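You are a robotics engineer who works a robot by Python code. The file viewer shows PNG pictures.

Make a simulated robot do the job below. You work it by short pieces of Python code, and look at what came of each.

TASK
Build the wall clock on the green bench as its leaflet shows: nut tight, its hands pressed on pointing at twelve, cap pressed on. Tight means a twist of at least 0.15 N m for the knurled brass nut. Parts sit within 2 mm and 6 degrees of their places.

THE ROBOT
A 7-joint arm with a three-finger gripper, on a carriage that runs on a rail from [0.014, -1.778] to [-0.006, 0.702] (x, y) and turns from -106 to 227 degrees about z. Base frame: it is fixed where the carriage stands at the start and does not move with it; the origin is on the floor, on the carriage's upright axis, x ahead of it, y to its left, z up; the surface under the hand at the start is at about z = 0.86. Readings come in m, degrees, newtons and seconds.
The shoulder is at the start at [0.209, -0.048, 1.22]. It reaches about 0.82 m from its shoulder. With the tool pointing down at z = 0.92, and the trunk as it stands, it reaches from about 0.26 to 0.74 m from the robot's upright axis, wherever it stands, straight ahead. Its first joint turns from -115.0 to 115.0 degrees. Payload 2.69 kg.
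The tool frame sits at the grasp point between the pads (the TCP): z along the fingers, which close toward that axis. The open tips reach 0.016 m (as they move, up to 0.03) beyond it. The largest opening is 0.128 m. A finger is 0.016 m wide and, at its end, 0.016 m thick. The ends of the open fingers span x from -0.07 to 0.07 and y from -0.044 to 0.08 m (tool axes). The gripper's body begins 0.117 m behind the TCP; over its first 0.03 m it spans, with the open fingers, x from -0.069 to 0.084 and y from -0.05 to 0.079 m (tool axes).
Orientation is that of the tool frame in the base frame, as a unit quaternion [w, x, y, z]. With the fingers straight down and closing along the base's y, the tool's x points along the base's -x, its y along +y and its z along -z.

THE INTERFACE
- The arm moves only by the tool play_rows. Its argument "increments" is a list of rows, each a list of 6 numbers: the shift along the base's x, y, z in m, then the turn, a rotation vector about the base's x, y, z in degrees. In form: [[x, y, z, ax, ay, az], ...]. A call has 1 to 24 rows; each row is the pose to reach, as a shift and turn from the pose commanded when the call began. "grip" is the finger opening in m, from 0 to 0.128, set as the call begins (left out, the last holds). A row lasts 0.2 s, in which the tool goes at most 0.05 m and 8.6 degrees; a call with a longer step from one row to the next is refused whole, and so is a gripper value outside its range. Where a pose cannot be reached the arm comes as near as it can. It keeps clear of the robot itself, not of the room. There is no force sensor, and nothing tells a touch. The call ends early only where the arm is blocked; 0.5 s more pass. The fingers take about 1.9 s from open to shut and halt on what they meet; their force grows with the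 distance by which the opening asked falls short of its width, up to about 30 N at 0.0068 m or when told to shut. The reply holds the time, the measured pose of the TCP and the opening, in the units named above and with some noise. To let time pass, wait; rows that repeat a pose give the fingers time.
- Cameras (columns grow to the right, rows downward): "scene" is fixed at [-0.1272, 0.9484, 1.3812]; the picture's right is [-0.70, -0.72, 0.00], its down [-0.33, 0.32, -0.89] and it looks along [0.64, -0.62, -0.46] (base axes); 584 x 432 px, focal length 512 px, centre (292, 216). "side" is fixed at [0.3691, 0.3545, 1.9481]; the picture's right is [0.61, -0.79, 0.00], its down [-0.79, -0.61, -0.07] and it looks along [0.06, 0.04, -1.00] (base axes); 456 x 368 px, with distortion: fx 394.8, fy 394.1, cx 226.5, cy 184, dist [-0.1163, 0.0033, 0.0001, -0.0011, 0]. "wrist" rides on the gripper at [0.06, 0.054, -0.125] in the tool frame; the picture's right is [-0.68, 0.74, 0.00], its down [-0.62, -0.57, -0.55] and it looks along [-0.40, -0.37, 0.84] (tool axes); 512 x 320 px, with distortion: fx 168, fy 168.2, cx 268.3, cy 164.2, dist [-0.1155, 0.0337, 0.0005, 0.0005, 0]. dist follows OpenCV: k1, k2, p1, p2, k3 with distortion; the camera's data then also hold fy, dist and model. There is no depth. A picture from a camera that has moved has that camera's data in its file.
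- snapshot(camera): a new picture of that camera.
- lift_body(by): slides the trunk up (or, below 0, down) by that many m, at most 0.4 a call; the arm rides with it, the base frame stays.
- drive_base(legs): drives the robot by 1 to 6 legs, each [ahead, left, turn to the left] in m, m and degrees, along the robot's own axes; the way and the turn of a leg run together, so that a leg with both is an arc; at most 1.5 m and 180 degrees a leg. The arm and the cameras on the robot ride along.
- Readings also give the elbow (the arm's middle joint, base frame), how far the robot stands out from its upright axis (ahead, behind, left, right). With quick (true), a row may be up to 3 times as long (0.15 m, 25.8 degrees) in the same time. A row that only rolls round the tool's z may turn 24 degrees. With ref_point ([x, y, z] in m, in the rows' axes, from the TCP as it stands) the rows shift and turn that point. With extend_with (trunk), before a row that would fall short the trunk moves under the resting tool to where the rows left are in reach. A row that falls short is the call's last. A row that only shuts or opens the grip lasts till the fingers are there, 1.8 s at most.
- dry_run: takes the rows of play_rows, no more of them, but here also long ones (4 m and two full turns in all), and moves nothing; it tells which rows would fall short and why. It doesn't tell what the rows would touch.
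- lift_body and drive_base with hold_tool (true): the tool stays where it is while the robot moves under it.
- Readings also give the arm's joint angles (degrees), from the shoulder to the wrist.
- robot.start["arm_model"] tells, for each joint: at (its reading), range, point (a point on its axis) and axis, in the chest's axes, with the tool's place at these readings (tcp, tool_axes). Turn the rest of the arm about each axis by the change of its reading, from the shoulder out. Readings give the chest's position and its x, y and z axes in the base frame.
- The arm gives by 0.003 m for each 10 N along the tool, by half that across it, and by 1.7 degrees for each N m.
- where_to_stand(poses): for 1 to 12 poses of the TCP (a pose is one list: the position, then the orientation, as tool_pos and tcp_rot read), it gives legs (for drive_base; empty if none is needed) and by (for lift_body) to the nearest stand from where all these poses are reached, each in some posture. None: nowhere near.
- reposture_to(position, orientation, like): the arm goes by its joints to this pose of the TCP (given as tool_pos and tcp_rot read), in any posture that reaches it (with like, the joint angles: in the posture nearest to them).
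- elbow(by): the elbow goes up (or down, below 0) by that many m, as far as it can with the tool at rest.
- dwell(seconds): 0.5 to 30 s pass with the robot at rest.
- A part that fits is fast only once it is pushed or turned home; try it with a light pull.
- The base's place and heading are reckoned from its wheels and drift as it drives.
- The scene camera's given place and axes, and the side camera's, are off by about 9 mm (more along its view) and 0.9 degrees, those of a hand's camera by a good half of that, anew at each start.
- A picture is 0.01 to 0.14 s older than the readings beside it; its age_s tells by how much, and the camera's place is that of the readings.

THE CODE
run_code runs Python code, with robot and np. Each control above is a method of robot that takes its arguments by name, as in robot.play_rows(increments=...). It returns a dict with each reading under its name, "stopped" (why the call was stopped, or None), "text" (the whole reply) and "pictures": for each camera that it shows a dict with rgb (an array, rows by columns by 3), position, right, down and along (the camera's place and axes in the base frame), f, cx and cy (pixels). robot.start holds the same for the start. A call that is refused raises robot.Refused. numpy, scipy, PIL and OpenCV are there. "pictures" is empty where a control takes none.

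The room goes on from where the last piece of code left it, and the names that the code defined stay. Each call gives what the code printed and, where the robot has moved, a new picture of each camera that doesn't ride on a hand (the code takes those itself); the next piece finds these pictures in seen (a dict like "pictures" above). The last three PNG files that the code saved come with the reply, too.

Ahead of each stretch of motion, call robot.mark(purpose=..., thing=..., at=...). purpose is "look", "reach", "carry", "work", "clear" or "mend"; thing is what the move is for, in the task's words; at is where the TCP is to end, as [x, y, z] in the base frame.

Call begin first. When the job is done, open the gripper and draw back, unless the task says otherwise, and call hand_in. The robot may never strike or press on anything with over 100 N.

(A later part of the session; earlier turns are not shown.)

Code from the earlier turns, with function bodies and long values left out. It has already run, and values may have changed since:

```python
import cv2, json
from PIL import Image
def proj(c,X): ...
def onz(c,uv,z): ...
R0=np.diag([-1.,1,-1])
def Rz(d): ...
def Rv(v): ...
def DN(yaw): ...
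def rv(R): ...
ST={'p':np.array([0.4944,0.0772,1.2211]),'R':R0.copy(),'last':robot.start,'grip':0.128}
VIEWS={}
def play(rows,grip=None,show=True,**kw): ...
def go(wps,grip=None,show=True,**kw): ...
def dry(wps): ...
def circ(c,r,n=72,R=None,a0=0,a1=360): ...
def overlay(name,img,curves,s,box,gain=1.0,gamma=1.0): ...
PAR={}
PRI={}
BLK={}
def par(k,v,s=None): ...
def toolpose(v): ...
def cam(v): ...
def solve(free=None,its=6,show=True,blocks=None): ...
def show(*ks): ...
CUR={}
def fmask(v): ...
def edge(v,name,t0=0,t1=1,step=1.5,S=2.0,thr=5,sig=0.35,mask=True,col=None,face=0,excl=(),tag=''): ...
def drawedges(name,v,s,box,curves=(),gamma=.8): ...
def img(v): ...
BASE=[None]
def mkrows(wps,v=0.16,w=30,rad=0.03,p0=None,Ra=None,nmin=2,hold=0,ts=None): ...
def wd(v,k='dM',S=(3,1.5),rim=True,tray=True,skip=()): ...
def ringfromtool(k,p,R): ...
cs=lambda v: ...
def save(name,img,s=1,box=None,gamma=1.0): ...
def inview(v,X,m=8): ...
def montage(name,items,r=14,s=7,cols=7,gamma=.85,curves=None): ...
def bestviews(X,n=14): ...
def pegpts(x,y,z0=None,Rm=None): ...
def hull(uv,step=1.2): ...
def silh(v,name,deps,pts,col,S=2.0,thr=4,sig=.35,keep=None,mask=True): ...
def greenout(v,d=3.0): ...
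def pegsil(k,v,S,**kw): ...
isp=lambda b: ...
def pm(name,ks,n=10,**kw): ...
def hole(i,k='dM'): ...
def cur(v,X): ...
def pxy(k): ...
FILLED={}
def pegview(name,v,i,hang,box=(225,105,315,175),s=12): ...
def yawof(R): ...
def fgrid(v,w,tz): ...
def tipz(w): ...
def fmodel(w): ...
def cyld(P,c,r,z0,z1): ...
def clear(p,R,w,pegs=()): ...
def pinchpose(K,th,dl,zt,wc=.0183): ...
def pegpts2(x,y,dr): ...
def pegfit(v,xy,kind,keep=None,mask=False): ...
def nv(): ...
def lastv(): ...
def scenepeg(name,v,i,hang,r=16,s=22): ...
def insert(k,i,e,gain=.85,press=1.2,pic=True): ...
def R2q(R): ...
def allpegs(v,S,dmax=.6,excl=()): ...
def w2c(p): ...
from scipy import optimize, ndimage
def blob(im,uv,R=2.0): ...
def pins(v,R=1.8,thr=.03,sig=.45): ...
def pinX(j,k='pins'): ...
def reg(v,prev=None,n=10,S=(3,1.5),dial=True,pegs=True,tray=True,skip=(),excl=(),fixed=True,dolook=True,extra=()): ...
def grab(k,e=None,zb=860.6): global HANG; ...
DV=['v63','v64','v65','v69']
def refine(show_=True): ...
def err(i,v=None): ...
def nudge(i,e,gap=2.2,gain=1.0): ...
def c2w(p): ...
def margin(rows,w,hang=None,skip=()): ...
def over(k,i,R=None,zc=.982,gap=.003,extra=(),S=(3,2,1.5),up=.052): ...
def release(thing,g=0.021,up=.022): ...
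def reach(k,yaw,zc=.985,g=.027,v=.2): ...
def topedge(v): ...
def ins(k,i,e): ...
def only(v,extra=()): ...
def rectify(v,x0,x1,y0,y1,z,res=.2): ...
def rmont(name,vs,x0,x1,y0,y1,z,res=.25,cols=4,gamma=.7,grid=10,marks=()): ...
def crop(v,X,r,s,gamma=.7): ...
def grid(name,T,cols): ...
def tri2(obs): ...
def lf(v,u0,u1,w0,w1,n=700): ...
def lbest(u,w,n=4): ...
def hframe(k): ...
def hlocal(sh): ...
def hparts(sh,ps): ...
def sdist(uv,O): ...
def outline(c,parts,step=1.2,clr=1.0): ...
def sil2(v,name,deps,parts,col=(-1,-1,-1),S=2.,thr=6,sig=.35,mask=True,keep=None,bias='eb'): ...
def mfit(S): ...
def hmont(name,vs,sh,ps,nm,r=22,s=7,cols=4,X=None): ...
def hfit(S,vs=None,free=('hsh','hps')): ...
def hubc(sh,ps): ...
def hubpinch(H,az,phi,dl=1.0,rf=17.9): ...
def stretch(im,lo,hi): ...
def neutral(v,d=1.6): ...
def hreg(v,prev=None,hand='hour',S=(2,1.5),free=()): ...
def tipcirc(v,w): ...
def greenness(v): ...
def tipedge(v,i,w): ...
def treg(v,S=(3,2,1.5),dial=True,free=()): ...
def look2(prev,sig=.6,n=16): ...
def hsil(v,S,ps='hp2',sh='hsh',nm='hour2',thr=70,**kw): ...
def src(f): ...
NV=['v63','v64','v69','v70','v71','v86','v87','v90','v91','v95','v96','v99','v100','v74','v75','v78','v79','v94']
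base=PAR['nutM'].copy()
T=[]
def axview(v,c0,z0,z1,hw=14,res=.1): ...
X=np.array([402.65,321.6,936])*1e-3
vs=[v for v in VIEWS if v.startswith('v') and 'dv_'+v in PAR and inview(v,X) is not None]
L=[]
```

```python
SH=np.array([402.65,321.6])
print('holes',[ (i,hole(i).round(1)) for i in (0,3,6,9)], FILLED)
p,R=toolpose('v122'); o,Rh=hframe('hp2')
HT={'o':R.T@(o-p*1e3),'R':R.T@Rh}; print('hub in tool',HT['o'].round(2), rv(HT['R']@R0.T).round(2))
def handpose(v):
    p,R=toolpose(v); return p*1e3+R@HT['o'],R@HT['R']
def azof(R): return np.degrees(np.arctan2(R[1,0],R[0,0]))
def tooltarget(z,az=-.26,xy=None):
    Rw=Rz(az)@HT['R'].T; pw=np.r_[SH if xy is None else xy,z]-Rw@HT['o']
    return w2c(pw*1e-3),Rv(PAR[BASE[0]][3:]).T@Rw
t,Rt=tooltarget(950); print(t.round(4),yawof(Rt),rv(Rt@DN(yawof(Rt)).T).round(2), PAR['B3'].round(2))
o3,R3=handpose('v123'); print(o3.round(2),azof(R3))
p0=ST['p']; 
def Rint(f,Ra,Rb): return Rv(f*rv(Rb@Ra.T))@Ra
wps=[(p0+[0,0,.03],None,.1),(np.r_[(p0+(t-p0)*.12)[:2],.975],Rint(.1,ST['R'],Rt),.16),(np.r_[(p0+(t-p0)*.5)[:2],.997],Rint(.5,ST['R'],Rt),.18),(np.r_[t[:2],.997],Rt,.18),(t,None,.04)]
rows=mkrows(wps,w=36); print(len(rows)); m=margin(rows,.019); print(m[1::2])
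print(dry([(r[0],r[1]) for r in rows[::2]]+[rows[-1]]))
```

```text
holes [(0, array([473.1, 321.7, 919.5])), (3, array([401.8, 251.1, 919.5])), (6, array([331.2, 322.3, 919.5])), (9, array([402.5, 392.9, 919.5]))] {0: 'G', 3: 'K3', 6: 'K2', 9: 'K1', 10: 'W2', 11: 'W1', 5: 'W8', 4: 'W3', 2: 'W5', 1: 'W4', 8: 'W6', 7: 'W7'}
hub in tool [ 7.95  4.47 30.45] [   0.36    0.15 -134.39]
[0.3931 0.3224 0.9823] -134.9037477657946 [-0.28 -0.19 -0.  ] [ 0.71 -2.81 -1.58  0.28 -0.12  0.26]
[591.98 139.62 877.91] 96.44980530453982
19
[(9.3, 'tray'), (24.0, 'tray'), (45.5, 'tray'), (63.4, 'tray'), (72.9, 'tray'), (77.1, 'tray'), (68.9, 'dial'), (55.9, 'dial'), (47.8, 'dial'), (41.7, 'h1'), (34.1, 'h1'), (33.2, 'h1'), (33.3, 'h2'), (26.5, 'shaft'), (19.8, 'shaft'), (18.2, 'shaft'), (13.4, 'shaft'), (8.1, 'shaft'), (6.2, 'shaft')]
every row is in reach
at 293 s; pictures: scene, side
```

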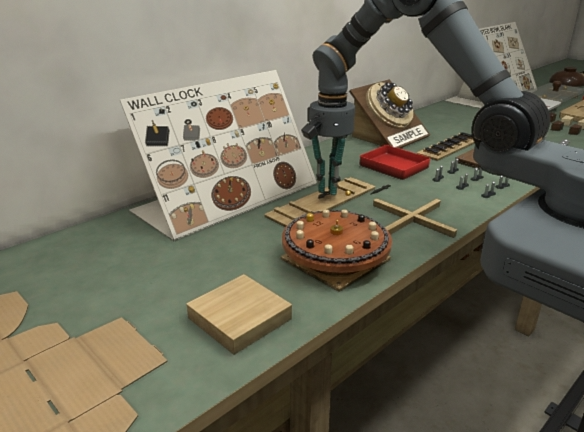

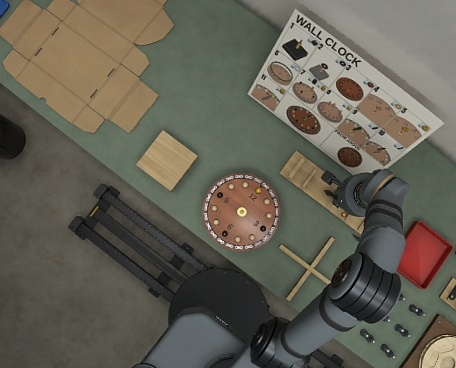

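```python
robot.mark(purpose='carry',thing='hour hand',at=[float(t[0]),float(t[1]),float(t[2]-.018)])
play(rows)
v=nv(); p,R=reg(v,n=16,S=(3,2,1.5),pegs=False); DV.append(v)
o,Rh=handpose(v); print(v,'hub',o.round(2),'err',(o[:2]-SH).round(2),'az',azof(Rh).round(2),'tilt',rv(Rh@Rz(azof(Rh)).T).round(2))
def hpartsW(v,sh): o,R=handpose(v); return [(Q@R.T+o)*1e-3 for Q in hlocal(sh)]
def hview(v,sh,name='a.png',s=10,box=(228,85,308,175)):
    c=cam(v); X=np.r_[SH,930.4]*1e-3
    cur=[outline(c,hpartsW(v,sh),1.5,0)[0],proj(c,circ(X,.01192,30)),proj(c,circ([X[0],X[1],.9455],.0016,8)),proj(c,circ(handpose(v)[0]*1e-3+[0,0,.003],.0026,10))]
    A=overlay(None,img(v),cur,s,box,gamma=.7); B=overlay(None,img(v),[],s,box,gamma=.7); Image.fromarray(np.hstack([A,B])).save(name)
hview(v,'hsh'); drawedges('b.png',v,2.5,(0,0,512,320))
```

```text
t 297.2 cmd [0.3931 0.3224 0.9823] meas-cmd mm [ 0.2 -3.2 -1.2] deg [ 0.43 -0.49  0.34] w 0.019 q [-36.5, 3.6, 4.3, 131.6, -13.7, 50.7, 154.3] chest 1.1196  
dv_v124 [-0.16  0.82 -0.18  0.   -0.03  0.29] +- [0.19 0.21 0.2  0.12 0.14 0.06]
  pins 27 [-0.02  0.03] [0.14 0.13]
v124 hub [402.29 322.36 950.13] err [-0.36  0.76] az 0.03 tilt [ 0.   -0.03  0.  ]
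at 297 s; pictures: scene, side, a.png, b.png
```

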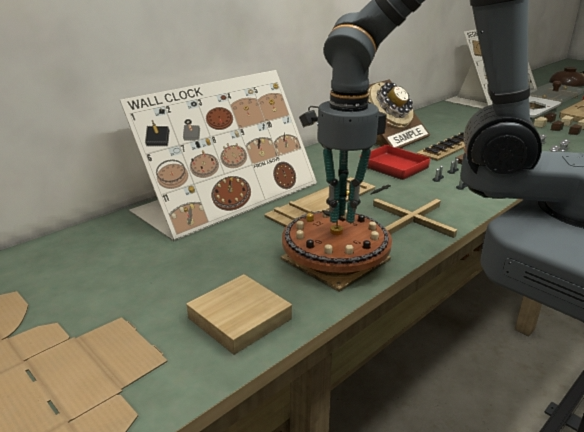

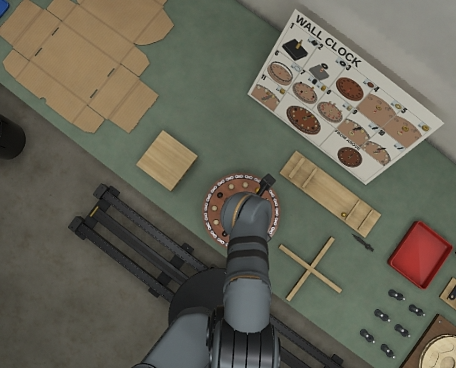

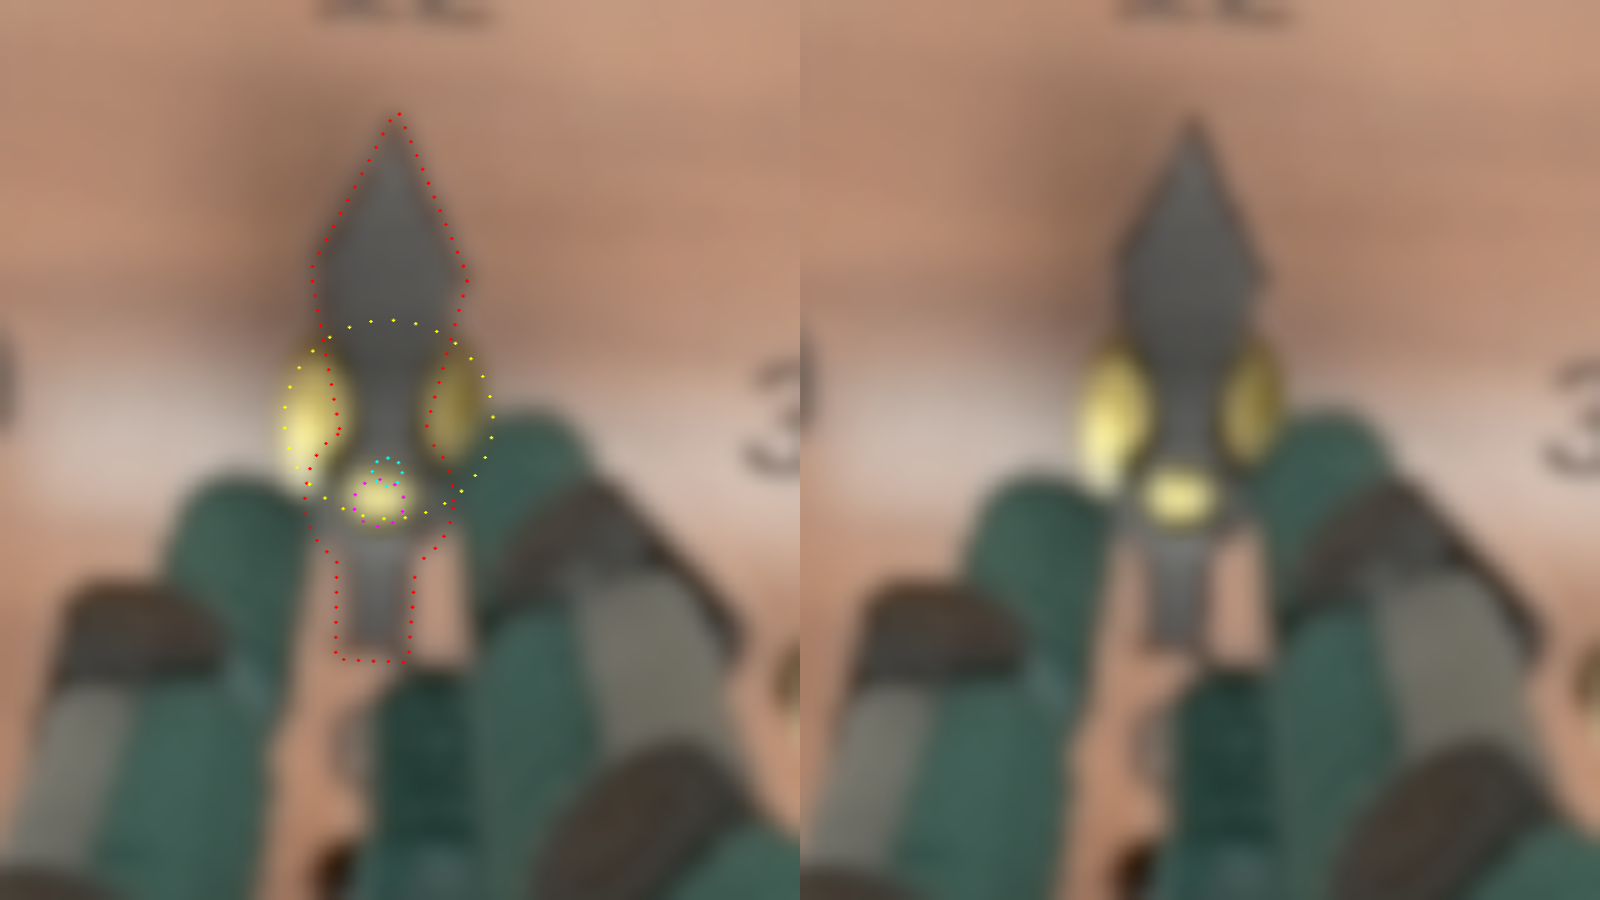

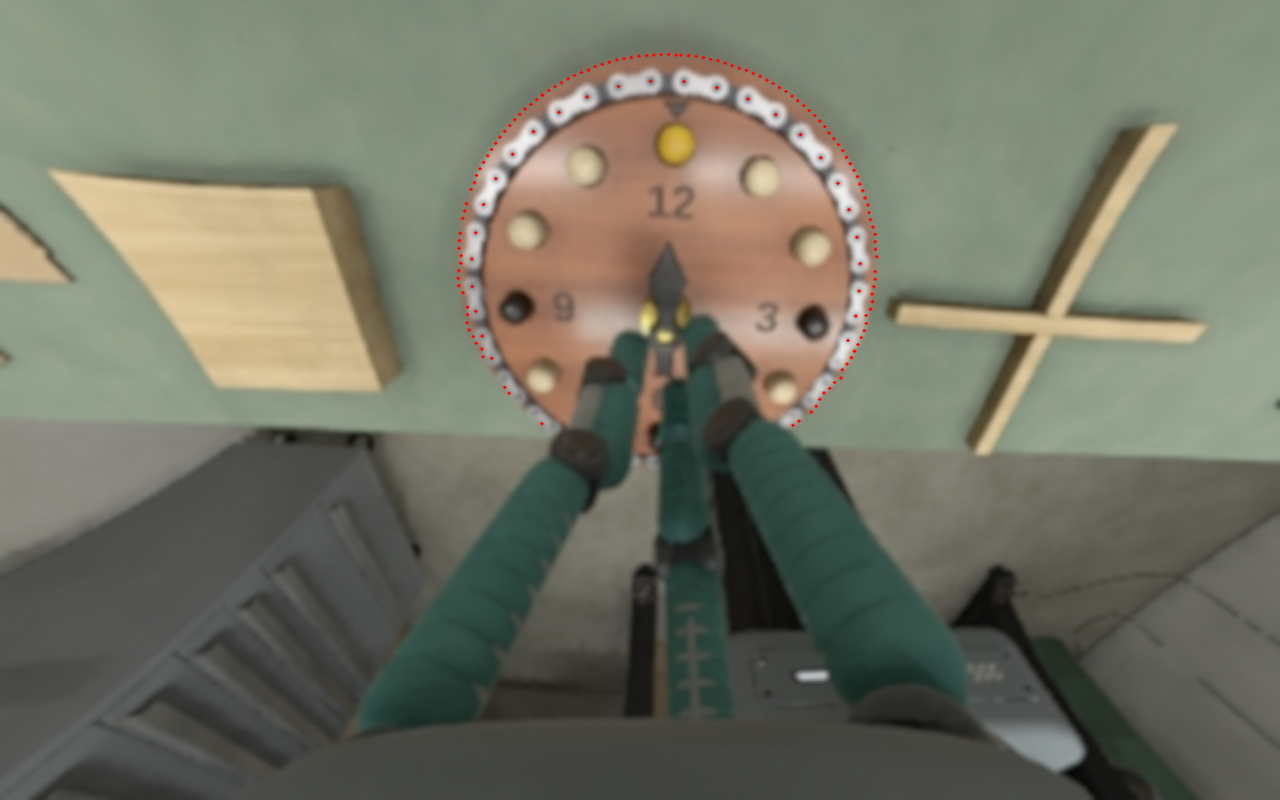

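```python
v='v124'; im=np.asarray(img(v),np.float32); c=cam(v)
def yel(im): return im[...,1]-im[...,2]
res=.1; Rr=rectify(v,385,420,304,339,930.4,res)   # rows: y from 339 down ; cols: x
Y=yel(Rr); 
for xx in (402.6,404.6,406.6,408.6):
    col=Y[:,int((xx-385)/res)]; ys=339-np.arange(len(col))*res
    print(xx,' '.join('%d'%a for a in col[::10]))
    g=np.gradient(ndimage.gaussian_filter1d(col,2)); iL=np.argmax(np.where(ys>330,g,-9)); iR=np.argmin(np.where(ys<313,g,9)); print('   edges',ys[iL].round(2),ys[iR].round(2),'mid',((ys[iL]+ys[iR])/2).round(2),'half',((ys[iL]-ys[iR])/2).round(2),'exp',np.sqrt(11.92**2-(xx-402.65)**2).round(2))
A=np.clip(255*(np.clip(Rr,0,255)/255)**.7,0,255); B=np.stack([stretch(Y,0,70)]*3,-1)
T=[]
for t_ in (A,B):
    t_=np.ascontiguousarray(cv2.resize(t_.astype(np.uint8),None,fx=2,fy=2))
    for q in circ(np.r_[SH,0],11.92,40): cv2.circle(t_,(int((q[0]-385)/res*2),int((339-q[1])/res*2)),1,(255,0,0),-1)
    T.append(t_)
grid('a.png',T,2)
```

```text
402.6 11 11 11 15 25 44 67 86 95 95 88 75 55 34 17 6 3 1 1 4 10 21 36 47 52 50 42 33 23 15 10 8 8 8 8
   edges 333.4 311.7 mid 322.55 half 10.85 exp 11.92
404.6 11 11 11 14 22 37 56 74 83 84 79 67 49 30 15 5 2 2 2 4 10 21 36 48 53 51 45 37 27 18 12 10 9 9 10
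   edges 333.4 311.9 mid 322.65 half 10.75 exp 11.76
406.6 12 11 11 12 17 28 43 58 68 70 65 53 37 22 10 4 2 1 2 3 8 17 29 41 48 47 42 35 26 19 14 12 11 12 12
   edges 332.4 312.0 mid 322.2 half 10.2 exp 11.25
408.6 13 12 11 12 14 19 29 40 49 51 45 34 22 11 5 2 2 2 2 2 5 11 20 31 38 40 36 29 22 17 15 14 14 14 15
   edges 332.4 312.1 mid 322.25 half 10.15 exp 10.33
at 297 s; pictures: a.png
```

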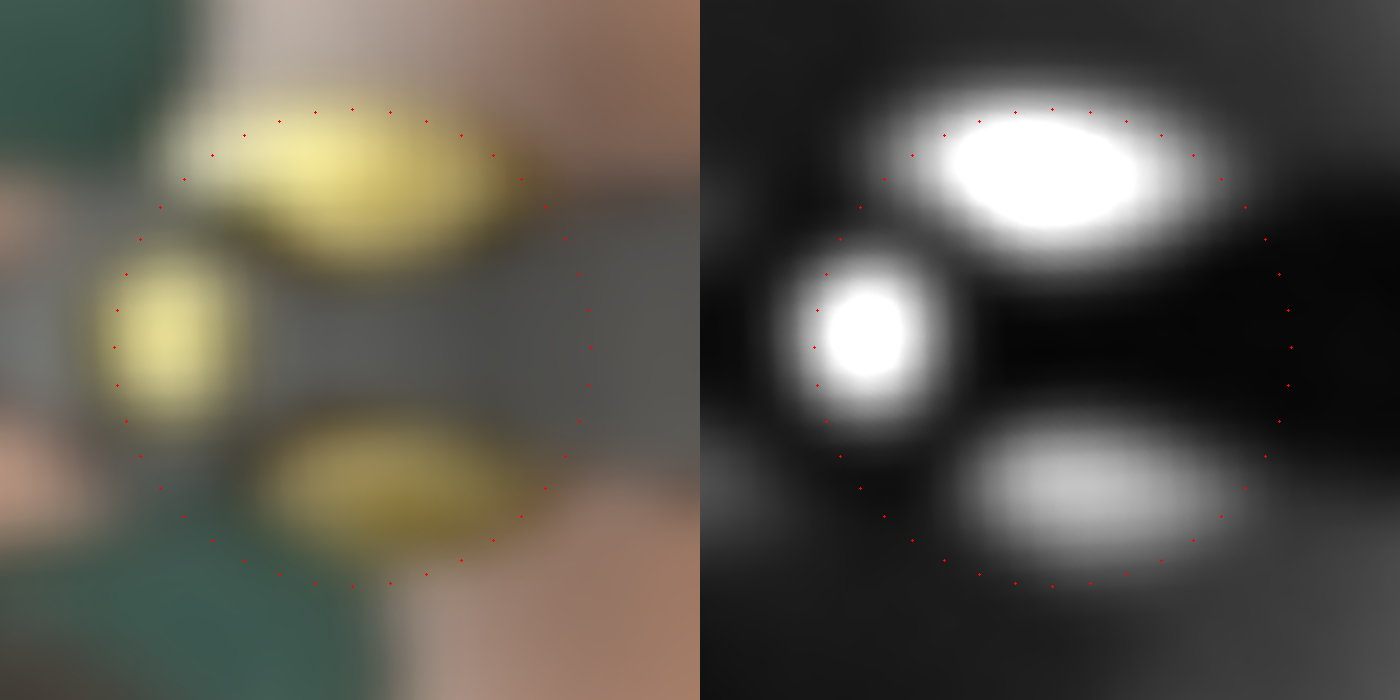

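```python
def lin(a): return (np.clip(a,0,255)/255)**2.2
import matplotlib
```

```text
Traceback (most recent call last):
  File "code168", line 2, in <module>
    import matplotlib
ModuleNotFoundError: No module named 'matplotlib'
at 297 s; pictures: none, as the robot has not moved
```

```python
def lin(a): return (np.clip(a,0,255)/255)**2.2
L_=lin(Rr)
for xx in (404.6,406,407.5):
    col=L_[:,int((xx-385)/res)]; ys=339-np.arange(len(col))*res
    print(xx,'exp',(321.6+np.sqrt(11.92**2-(xx-402.65)**2)).round(2),(321.6-np.sqrt(11.92**2-(xx-402.65)**2)).round(2))
    for ch in range(3): print('  ',' '.join('%3d'%(a*1000) for a in col[::10,ch]))
    for nm,f in (('G-B',col[:,1]-col[:,2]),('G-1.2B',col[:,1]-1.2*col[:,2])):
        g=np.gradient(ndimage.gaussian_filter1d(f,2)); iL=np.argmax(np.where(ys>330,g,-9)); iR=np.argmin(np.where(ys<313,g,9)); print('   edges',nm,ys[iL].round(2),ys[iR].round(2),'mid',((ys[iL]+ys[iR])/2).round(2))
print('   ',' '.join('%3d'%a for a in ys[::10]))
```

```text
404.6 exp 333.36 309.84
   286 272 257 247 253 293 371 458 498 468 402 316 198  93  43  31  32  34  34  33  33  56 118 179 184 148 112  92  87  90  89  85  75  70  69
   207 197 186 178 182 213 273 342 372 347 295 233 147  72  36  30  33  35  34  32  29  43  85 126 126  99  75  64  64  72  76  75  69  65  64
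   168 160 149 134 115  98  88  83  76  63  53  48  37  23  18  23  29  32  31  26  17  16  24  29  23  14  10  13  23  38  51  55  51  48  46
   edges G-B 332.4 312.9 mid 322.65
   edges G-1.2B 332.4 312.9 mid 322.65
406 exp 333.04 310.16
   265 250 236 222 220 239 283 340 380 378 328 245 144  66  34  27  28  29  30  30  32  52  99 149 161 137 105  97 115 146 166 168 165 163 168
   183 172 162 152 150 164 198 243 275 275 239 178 106  51  29  26  29  30  30  29  28  41  72 105 111  91  68  62  76 100 116 119 118 117 121
   144 137 128 114  98  79  66  59  56  51  46  39  28  18  17  21  26  27  27  24  18  17  22  24  20  13   9  13  30  59  82  90  90  89  90
   edges G-B 332.4 312.9 mid 322.65
   edges G-1.2B 332.4 312.9 mid 322.65
407.5 exp 332.49 310.71
   238 224 211 199 191 193 213 250 287 288 238 159  80  39  25  23  23  25  25  26  27  38  66 107 130 121 100  98 130 176 208 221 227 236 247
   153 143 135 126 121 123 138 168 200 205 172 115  59  31  23  23  24  26  26  25  24  31  48  75  89  80  63  59  80 110 131 139 143 149 156
   117 109 104  94  81  65  52  45  44  43  37  26  16  13  15  19  22  23  23  21  17  15  16  18  17  13  10  15  35  67  92 103 108 111 115
   edges G-B 332.3 312.9 mid 322.6
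   edges G-1.2B 332.3 312.9 mid 322.6
    339 338 337 336 335 334 333 332 331 330 329 328 327 326 325 324 323 322 321 320 319 318 317 316 315 314 313 312 311 310 309 308 307 306 305
at 297 s; pictures: none, as the robot has not moved
```

```python
def hstep(d,sh='hsh',v_=.012,first=None,n=16,nm='a.png'):
    p0=ST['p']; d=np.array(d)*1e-3; wps=[]
    if first is not None: wps.append((p0+[d[0],d[1],first*1e-3],None,.006))
    wps.append((p0+d,None,v_)); pv=lastv(); go(wps)
    v=nv(); reg(v,prev=pv,n=n,S=(2,1.5),pegs=False,tray=False)
    o,Rh=handpose(v); print(v,'hub',o.round(2),'err',(o[:2]-SH).round(2),'az',azof(Rh).round(2),'tilt',rv(Rh@Rz(azof(Rh)).T).round(2))
    hview(v,sh,nm); return v
v=hstep([.3,-.55,-6.8],first=-2)
```

```text
t 298.3 cmd [0.3934 0.3219 0.9755] meas-cmd mm [ 0.3 -3.6 -0.3] deg [ 0.39 -0.39  0.34] w 0.019 q [-36.6, 3.8, 5.2, 132.2, -13.2, 49.0, 154.7] chest 1.1196  
dv_v125 [-0.1   1.14  0.69  0.04 -0.13  0.31] +- [0.17 0.19 0.18 0.12 0.13 0.06]
  pins 29 [-0.03  0.06] [0.12 0.11]
v125 hub [402.72 322.19 944.22] err [0.07 0.59] az 0.05 tilt [ 0.04 -0.13  0.  ]
at 298 s; pictures: scene, side, a.png
```

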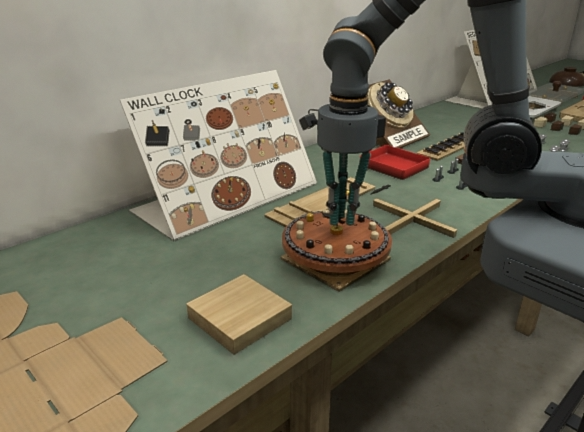

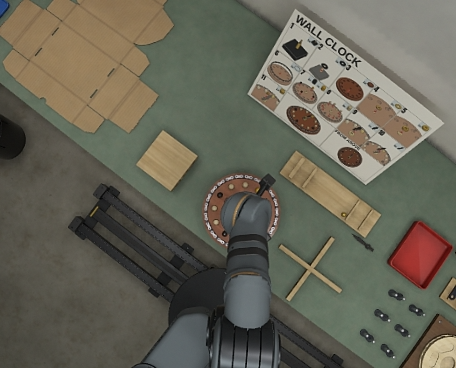

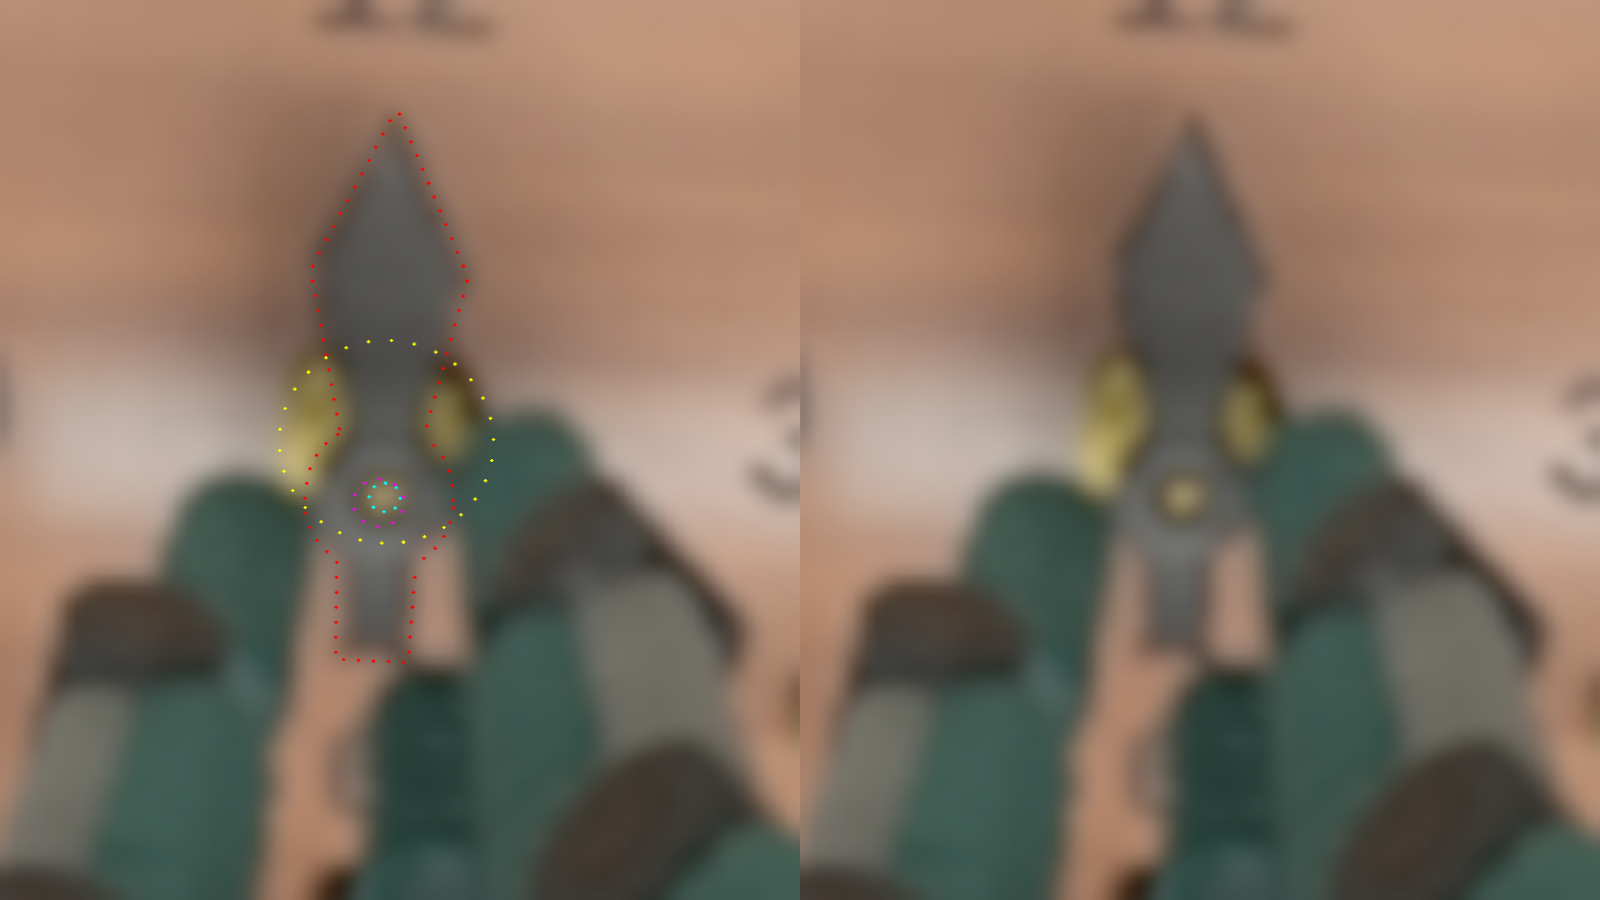

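```python
def cen(v,uv,r=3.2,f=yel,frac=.35):
    im=f(np.asarray(img(v),np.float32)); x0,y0=int(round(uv[0]))-8,int(round(uv[1]))-8
    P=cv2.resize(im[y0:y0+17,x0:x0+17],None,fx=8,fy=8,interpolation=cv2.INTER_CUBIC); yy,xx=np.mgrid[:136,:136]; X=(xx+.5)/8-.5+x0; Y=(yy+.5)/8-.5+y0
    u=np.array(uv,float)
    for i in range(5):
        m=np.hypot(X-u[0],Y-u[1])<r; w=np.clip(P-frac*P[m].max(),0,None)*m; u=np.array([(w*X).sum(),(w*Y).sum()])/w.sum()
    return u
for v in ('v124','v125'):
    c=cam(v); o,Rh=handpose(v); u=cen(v,(266,134.5),4); 
    print(v,'blob',u.round(2),'hole mid',proj(c,(o+[0,0,1.5])*1e-3)[0].round(2),'tip',proj(c,np.r_[SH,945.5]*1e-3)[0].round(2),'blob on z',(onz(c,u,.9455)*1e3).round(2),(onz(c,u,o[2]*1e-3+.0015)*1e3-o).round(2))
```

```text
v124 blob [265.41 134.27] hole mid [265.41 134.24] tip [266.23 131.72] blob on z [399.68 322.35 945.5 ] [-0.04  0.    1.5 ]
v125 blob [265.83 134.32] hole mid [265.41 134.24] tip [265.98 134.24] blob on z [402.55 321.75 945.5 ] [-0.07 -0.44  1.5 ]
at 298 s; pictures: none, as the robot has not moved
```

```python
SH=np.array([402.62,321.66])
v=hstep([-.1,-.5,-7.0],first=-2)
c=cam(v); u0=proj(c,np.r_[SH,945.5]*1e-3)[0]; u=cen(v,u0,2.6); print('tip',u0.round(2),u.round(2),(onz(c,u,.9455)*1e3).round(2))
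```

```text
t 299.7 cmd [0.3933 0.3214 0.9685] meas-cmd mm [-0.8 -3.2 -0.6] deg [ 0.43 -0.49  0.34] w 0.019 q [-36.6, 4.0, 6.1, 133.3, -12.6, 46.6, 155.1] chest 1.1196  
dv_v126 [ 0.04  0.91  0.81 -0.   -0.2   0.34] +- [0.15 0.18 0.18 0.12 0.13 0.06]
  pins 28 [-0.02  0.08] [0.11 0.12]
v126 hub [402.81 321.47 937.34] err [ 0.19 -0.19] az 0.07 tilt [-0.  -0.2 -0. ]
tip [265.12 136.98] [260.41 139.63] [399.49 326.29 945.5 ]
at 300 s; pictures: scene, side, a.png
```

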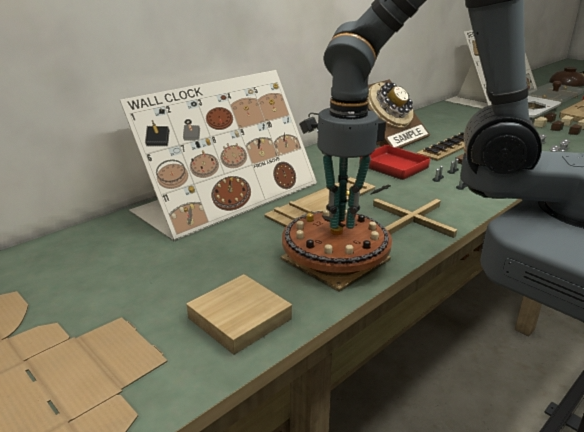

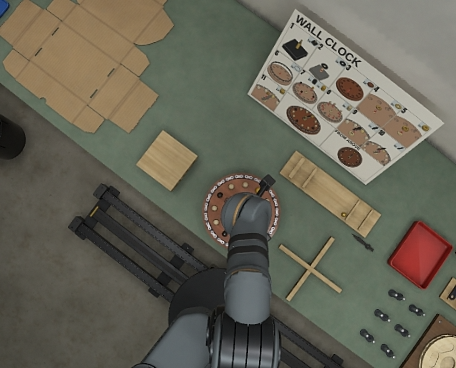

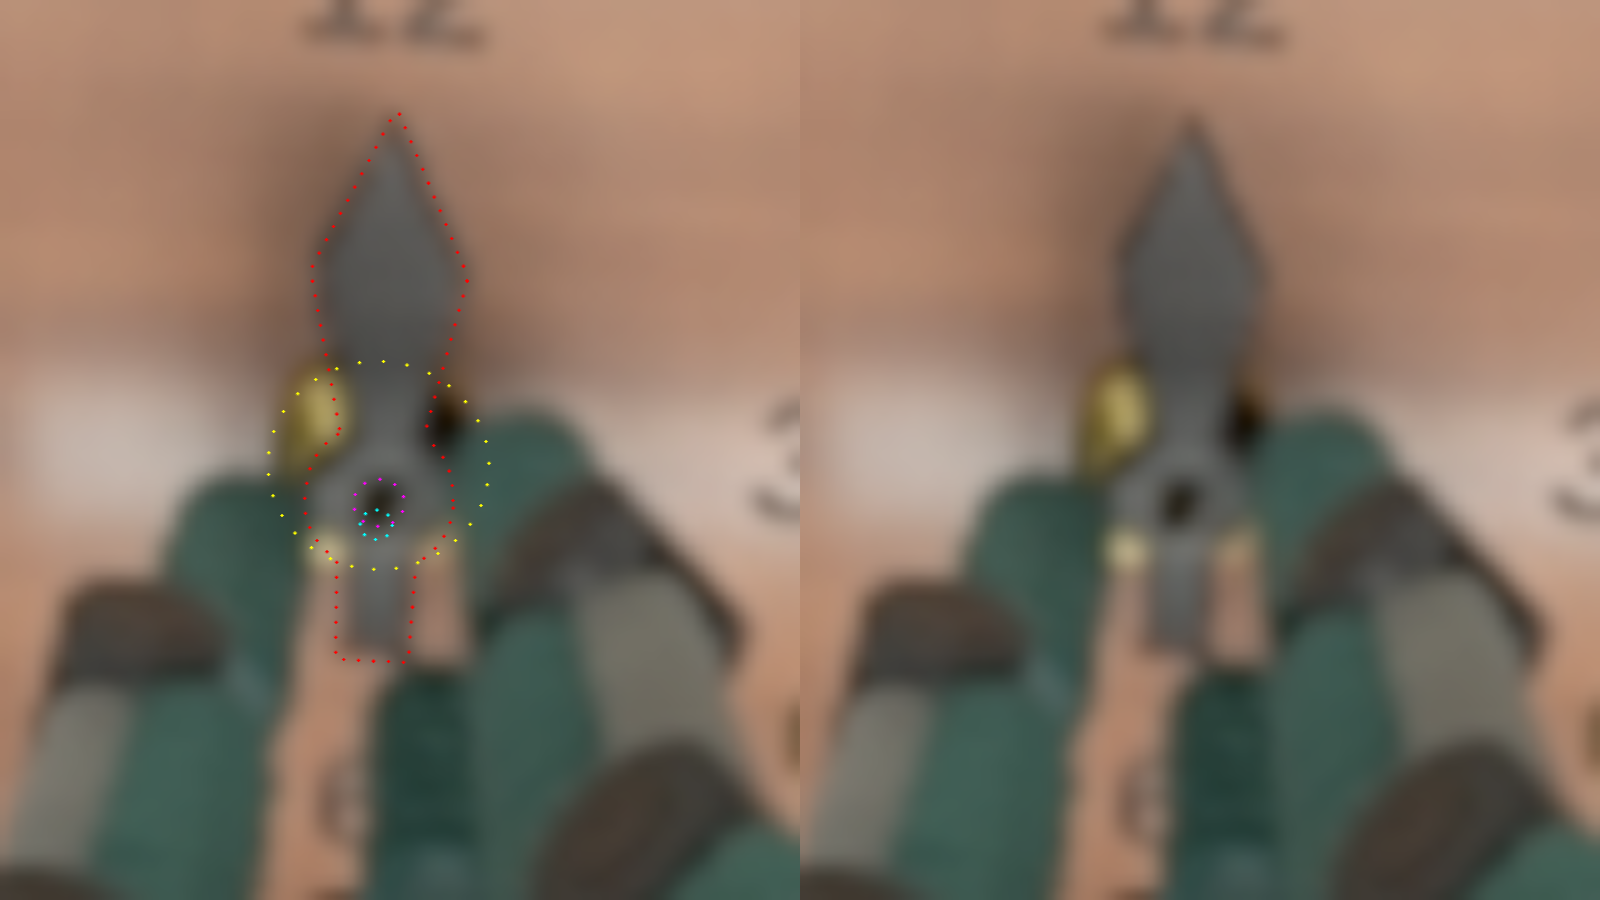

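```python
robot.mark(purpose='work',thing='hour hand',at=[float(x) for x in ST['p']+[0,0,-.008]])
def slipm(v,v0,box=(250,92,284,122)):
    a=np.asarray(img(v),np.float32)[...,0]; b=np.asarray(img(v0),np.float32)[...,0]; x0,y0,x1,y1=box
    from scipy.optimize import least_squares
    yy,xx=np.mgrid[y0:y1,x0:x1].astype(np.float32)
    def f(p): 
        w=ndimage.map_coordinates(a,[yy+p[1],xx+p[0]],order=3); return (p[2]*w+p[3]+p[4]*(yy-yy.mean())+p[5]*(xx-xx.mean())-b[y0:y1,x0:x1]).ravel()
    return least_squares(f,[0,0,1,0,0,0],diff_step=None,x_scale=[1,1,.1,10,1,1],loss='soft_l1',f_scale=3).x[:2].round(2)
v=hstep([-.15,.15,-5.0],v_=.008)
for w_ in ('v125','v126',v): print(w_,'blade shift px',slipm(w_,'v124',(256,92,278,113)),'tail',slipm(w_,'v124',(260,144,270,152)))
```

```text
t 300.9 cmd [0.3931 0.3215 0.9635] meas-cmd mm [ 0.1 -3.2 -1.2] deg [ 0.2  -0.22  0.44] w 0.019 q [-36.7, 4.2, 7.1, 133.7, -12.0, 45.2, 155.4] chest 1.1195  
dv_v127 [-0.57  1.22  0.06 -0.   -0.12  0.23] +- [0.14 0.16 0.16 0.11 0.13 0.05]
  pins 31 [-0.02  0.06] [0.13 0.11]
v127 hub [402.02 321.95 931.58] err [-0.6   0.29] az -0.03 tilt [-0.   -0.12 -0.  ]
v125 blade shift px [ 0.01 -0.06] tail [-0.    0.02]
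v126 blade shift px [ 0.   -0.16] tail [ 0. -0.]
v127 blade shift px [ 0.   -0.01] tail [0. 0.]
at 301 s; pictures: scene, side, a.png
```

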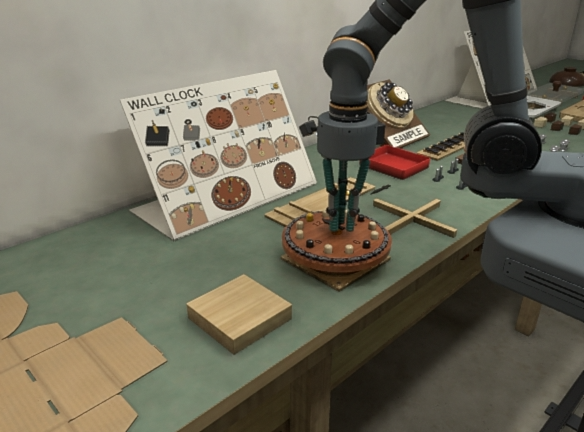

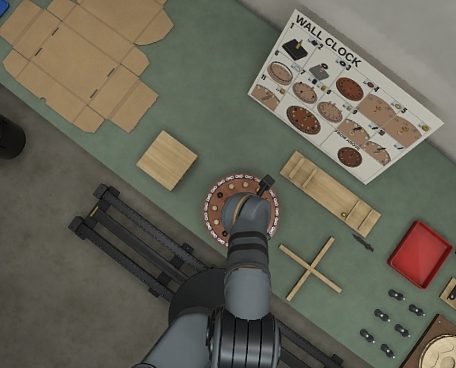

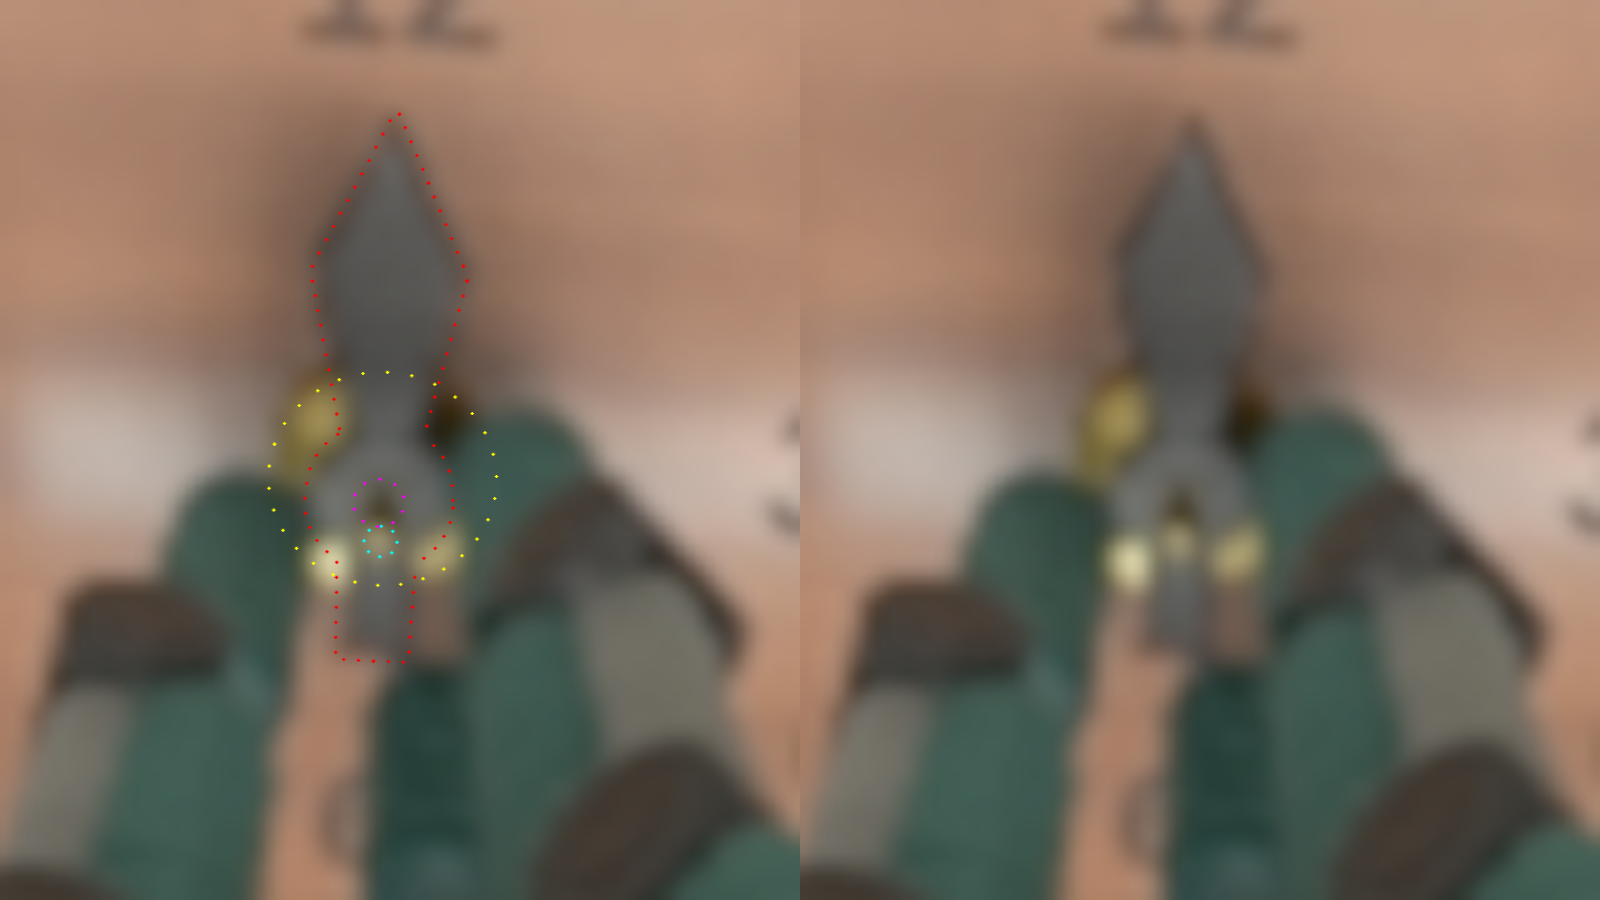

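```python
v=hstep([.35,-.15,-4.0],v_=.006)
print(v,'blade shift px',slipm(v,'v124',(256,92,278,113)),'tail',slipm(v,'v124',(260,146,270,152)))
```

```text
t 302.0 cmd [0.3935 0.3214 0.9595] meas-cmd mm [-0.3 -3.3  1.4] deg [ 0.54 -0.45  0.45] w 0.019 q [-36.7, 4.2, 7.2, 133.9, -11.8, 44.5, 155.5] chest 1.1199  
dv_v128 [-1.29  1.42  3.14  0.06 -0.3   0.19] +- [0.14 0.16 0.17 0.11 0.13 0.05]
  pins 30 [-0.05  0.12] [0.14 0.13]
v128 hub [401.75 322.02 930.69] err [-0.87  0.36] az -0.08 tilt [ 0.06 -0.3   0.  ]
v128 blade shift px [-0.   -0.52] tail [ 0.   -0.21]
at 302 s; pictures: scene, side, a.png
```

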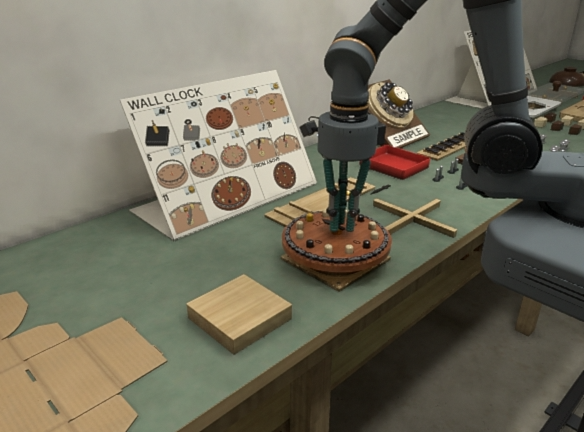

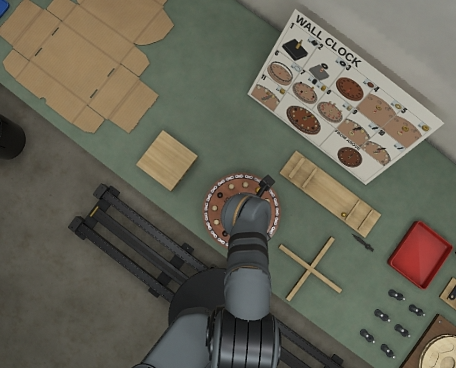

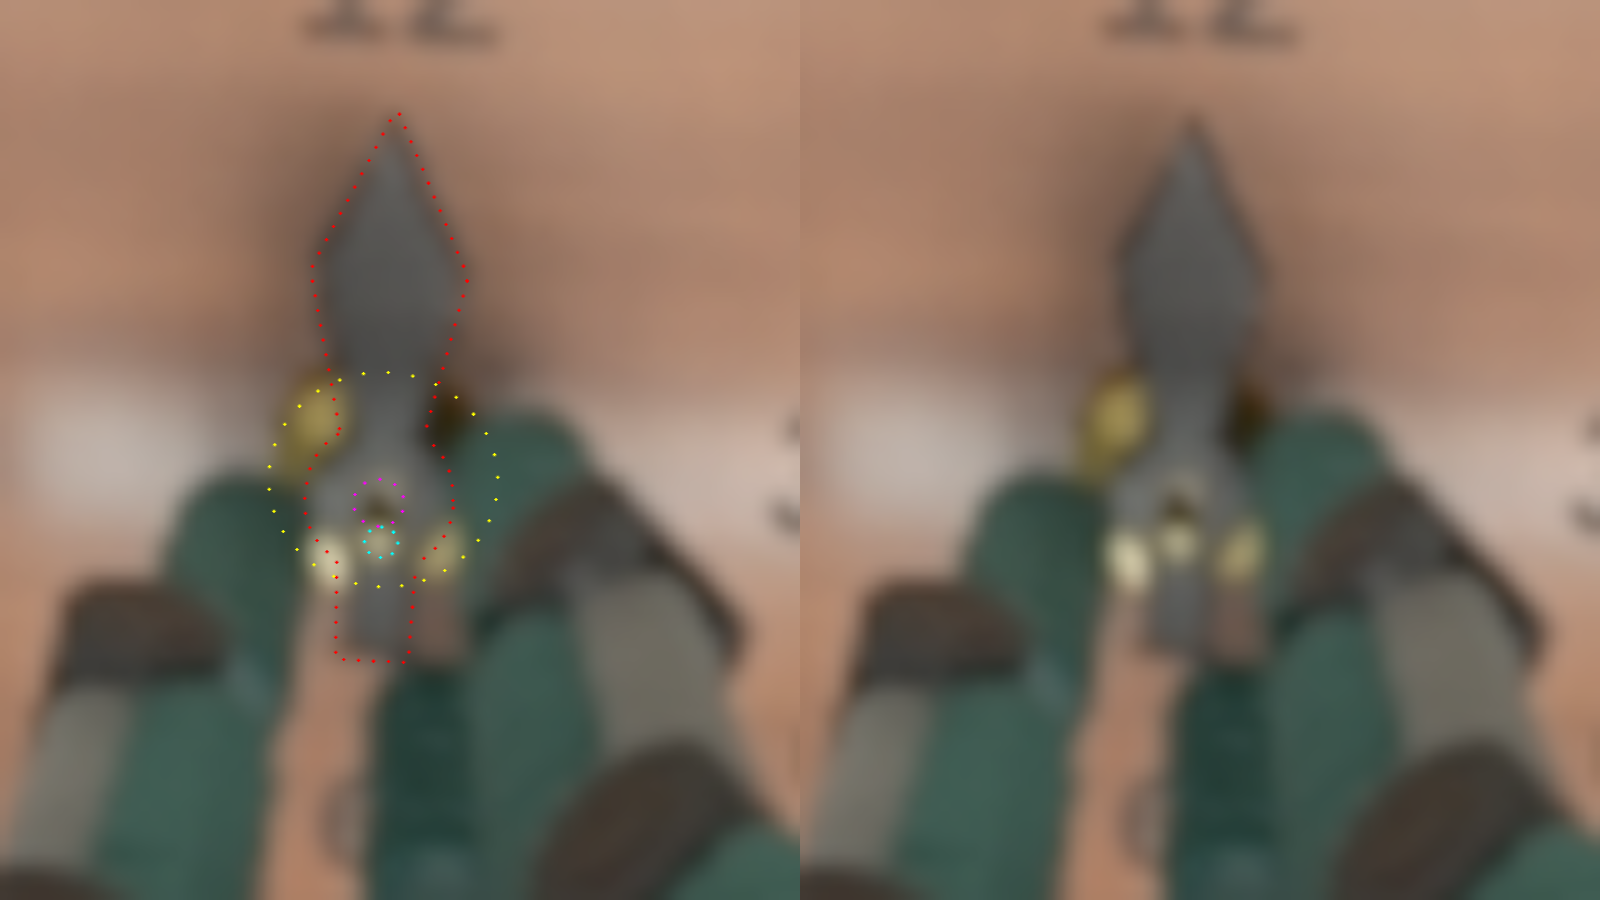

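```python
v=hstep([.4,-.15,-2.5],v_=.005)
print(v,'blade shift px',slipm(v,'v124',(256,92,278,113)),'tail',slipm(v,'v124',(260,146,270,152)))
```

```text
t 303.1 cmd [0.3939 0.3212 0.957 ] meas-cmd mm [-0.8 -3.5  2.4] deg [ 0.54 -0.45  0.45] w 0.019 q [-36.7, 4.3, 7.4, 134.2, -11.6, 43.9, 155.5] chest 1.1198  
dv_v129 [-1.78  1.5   4.29  0.07 -0.32  0.17] +- [0.13 0.15 0.16 0.11 0.12 0.05]
  pins 32 [-0.02  0.15] [0.15 0.11]
v129 hub [401.68 321.96 929.34] err [-0.94  0.3 ] az -0.09 tilt [ 0.08 -0.32  0.  ]
v129 blade shift px [-0. -0.] tail [-0.02 -0.01]
at 303 s; pictures: scene, side, a.png
```

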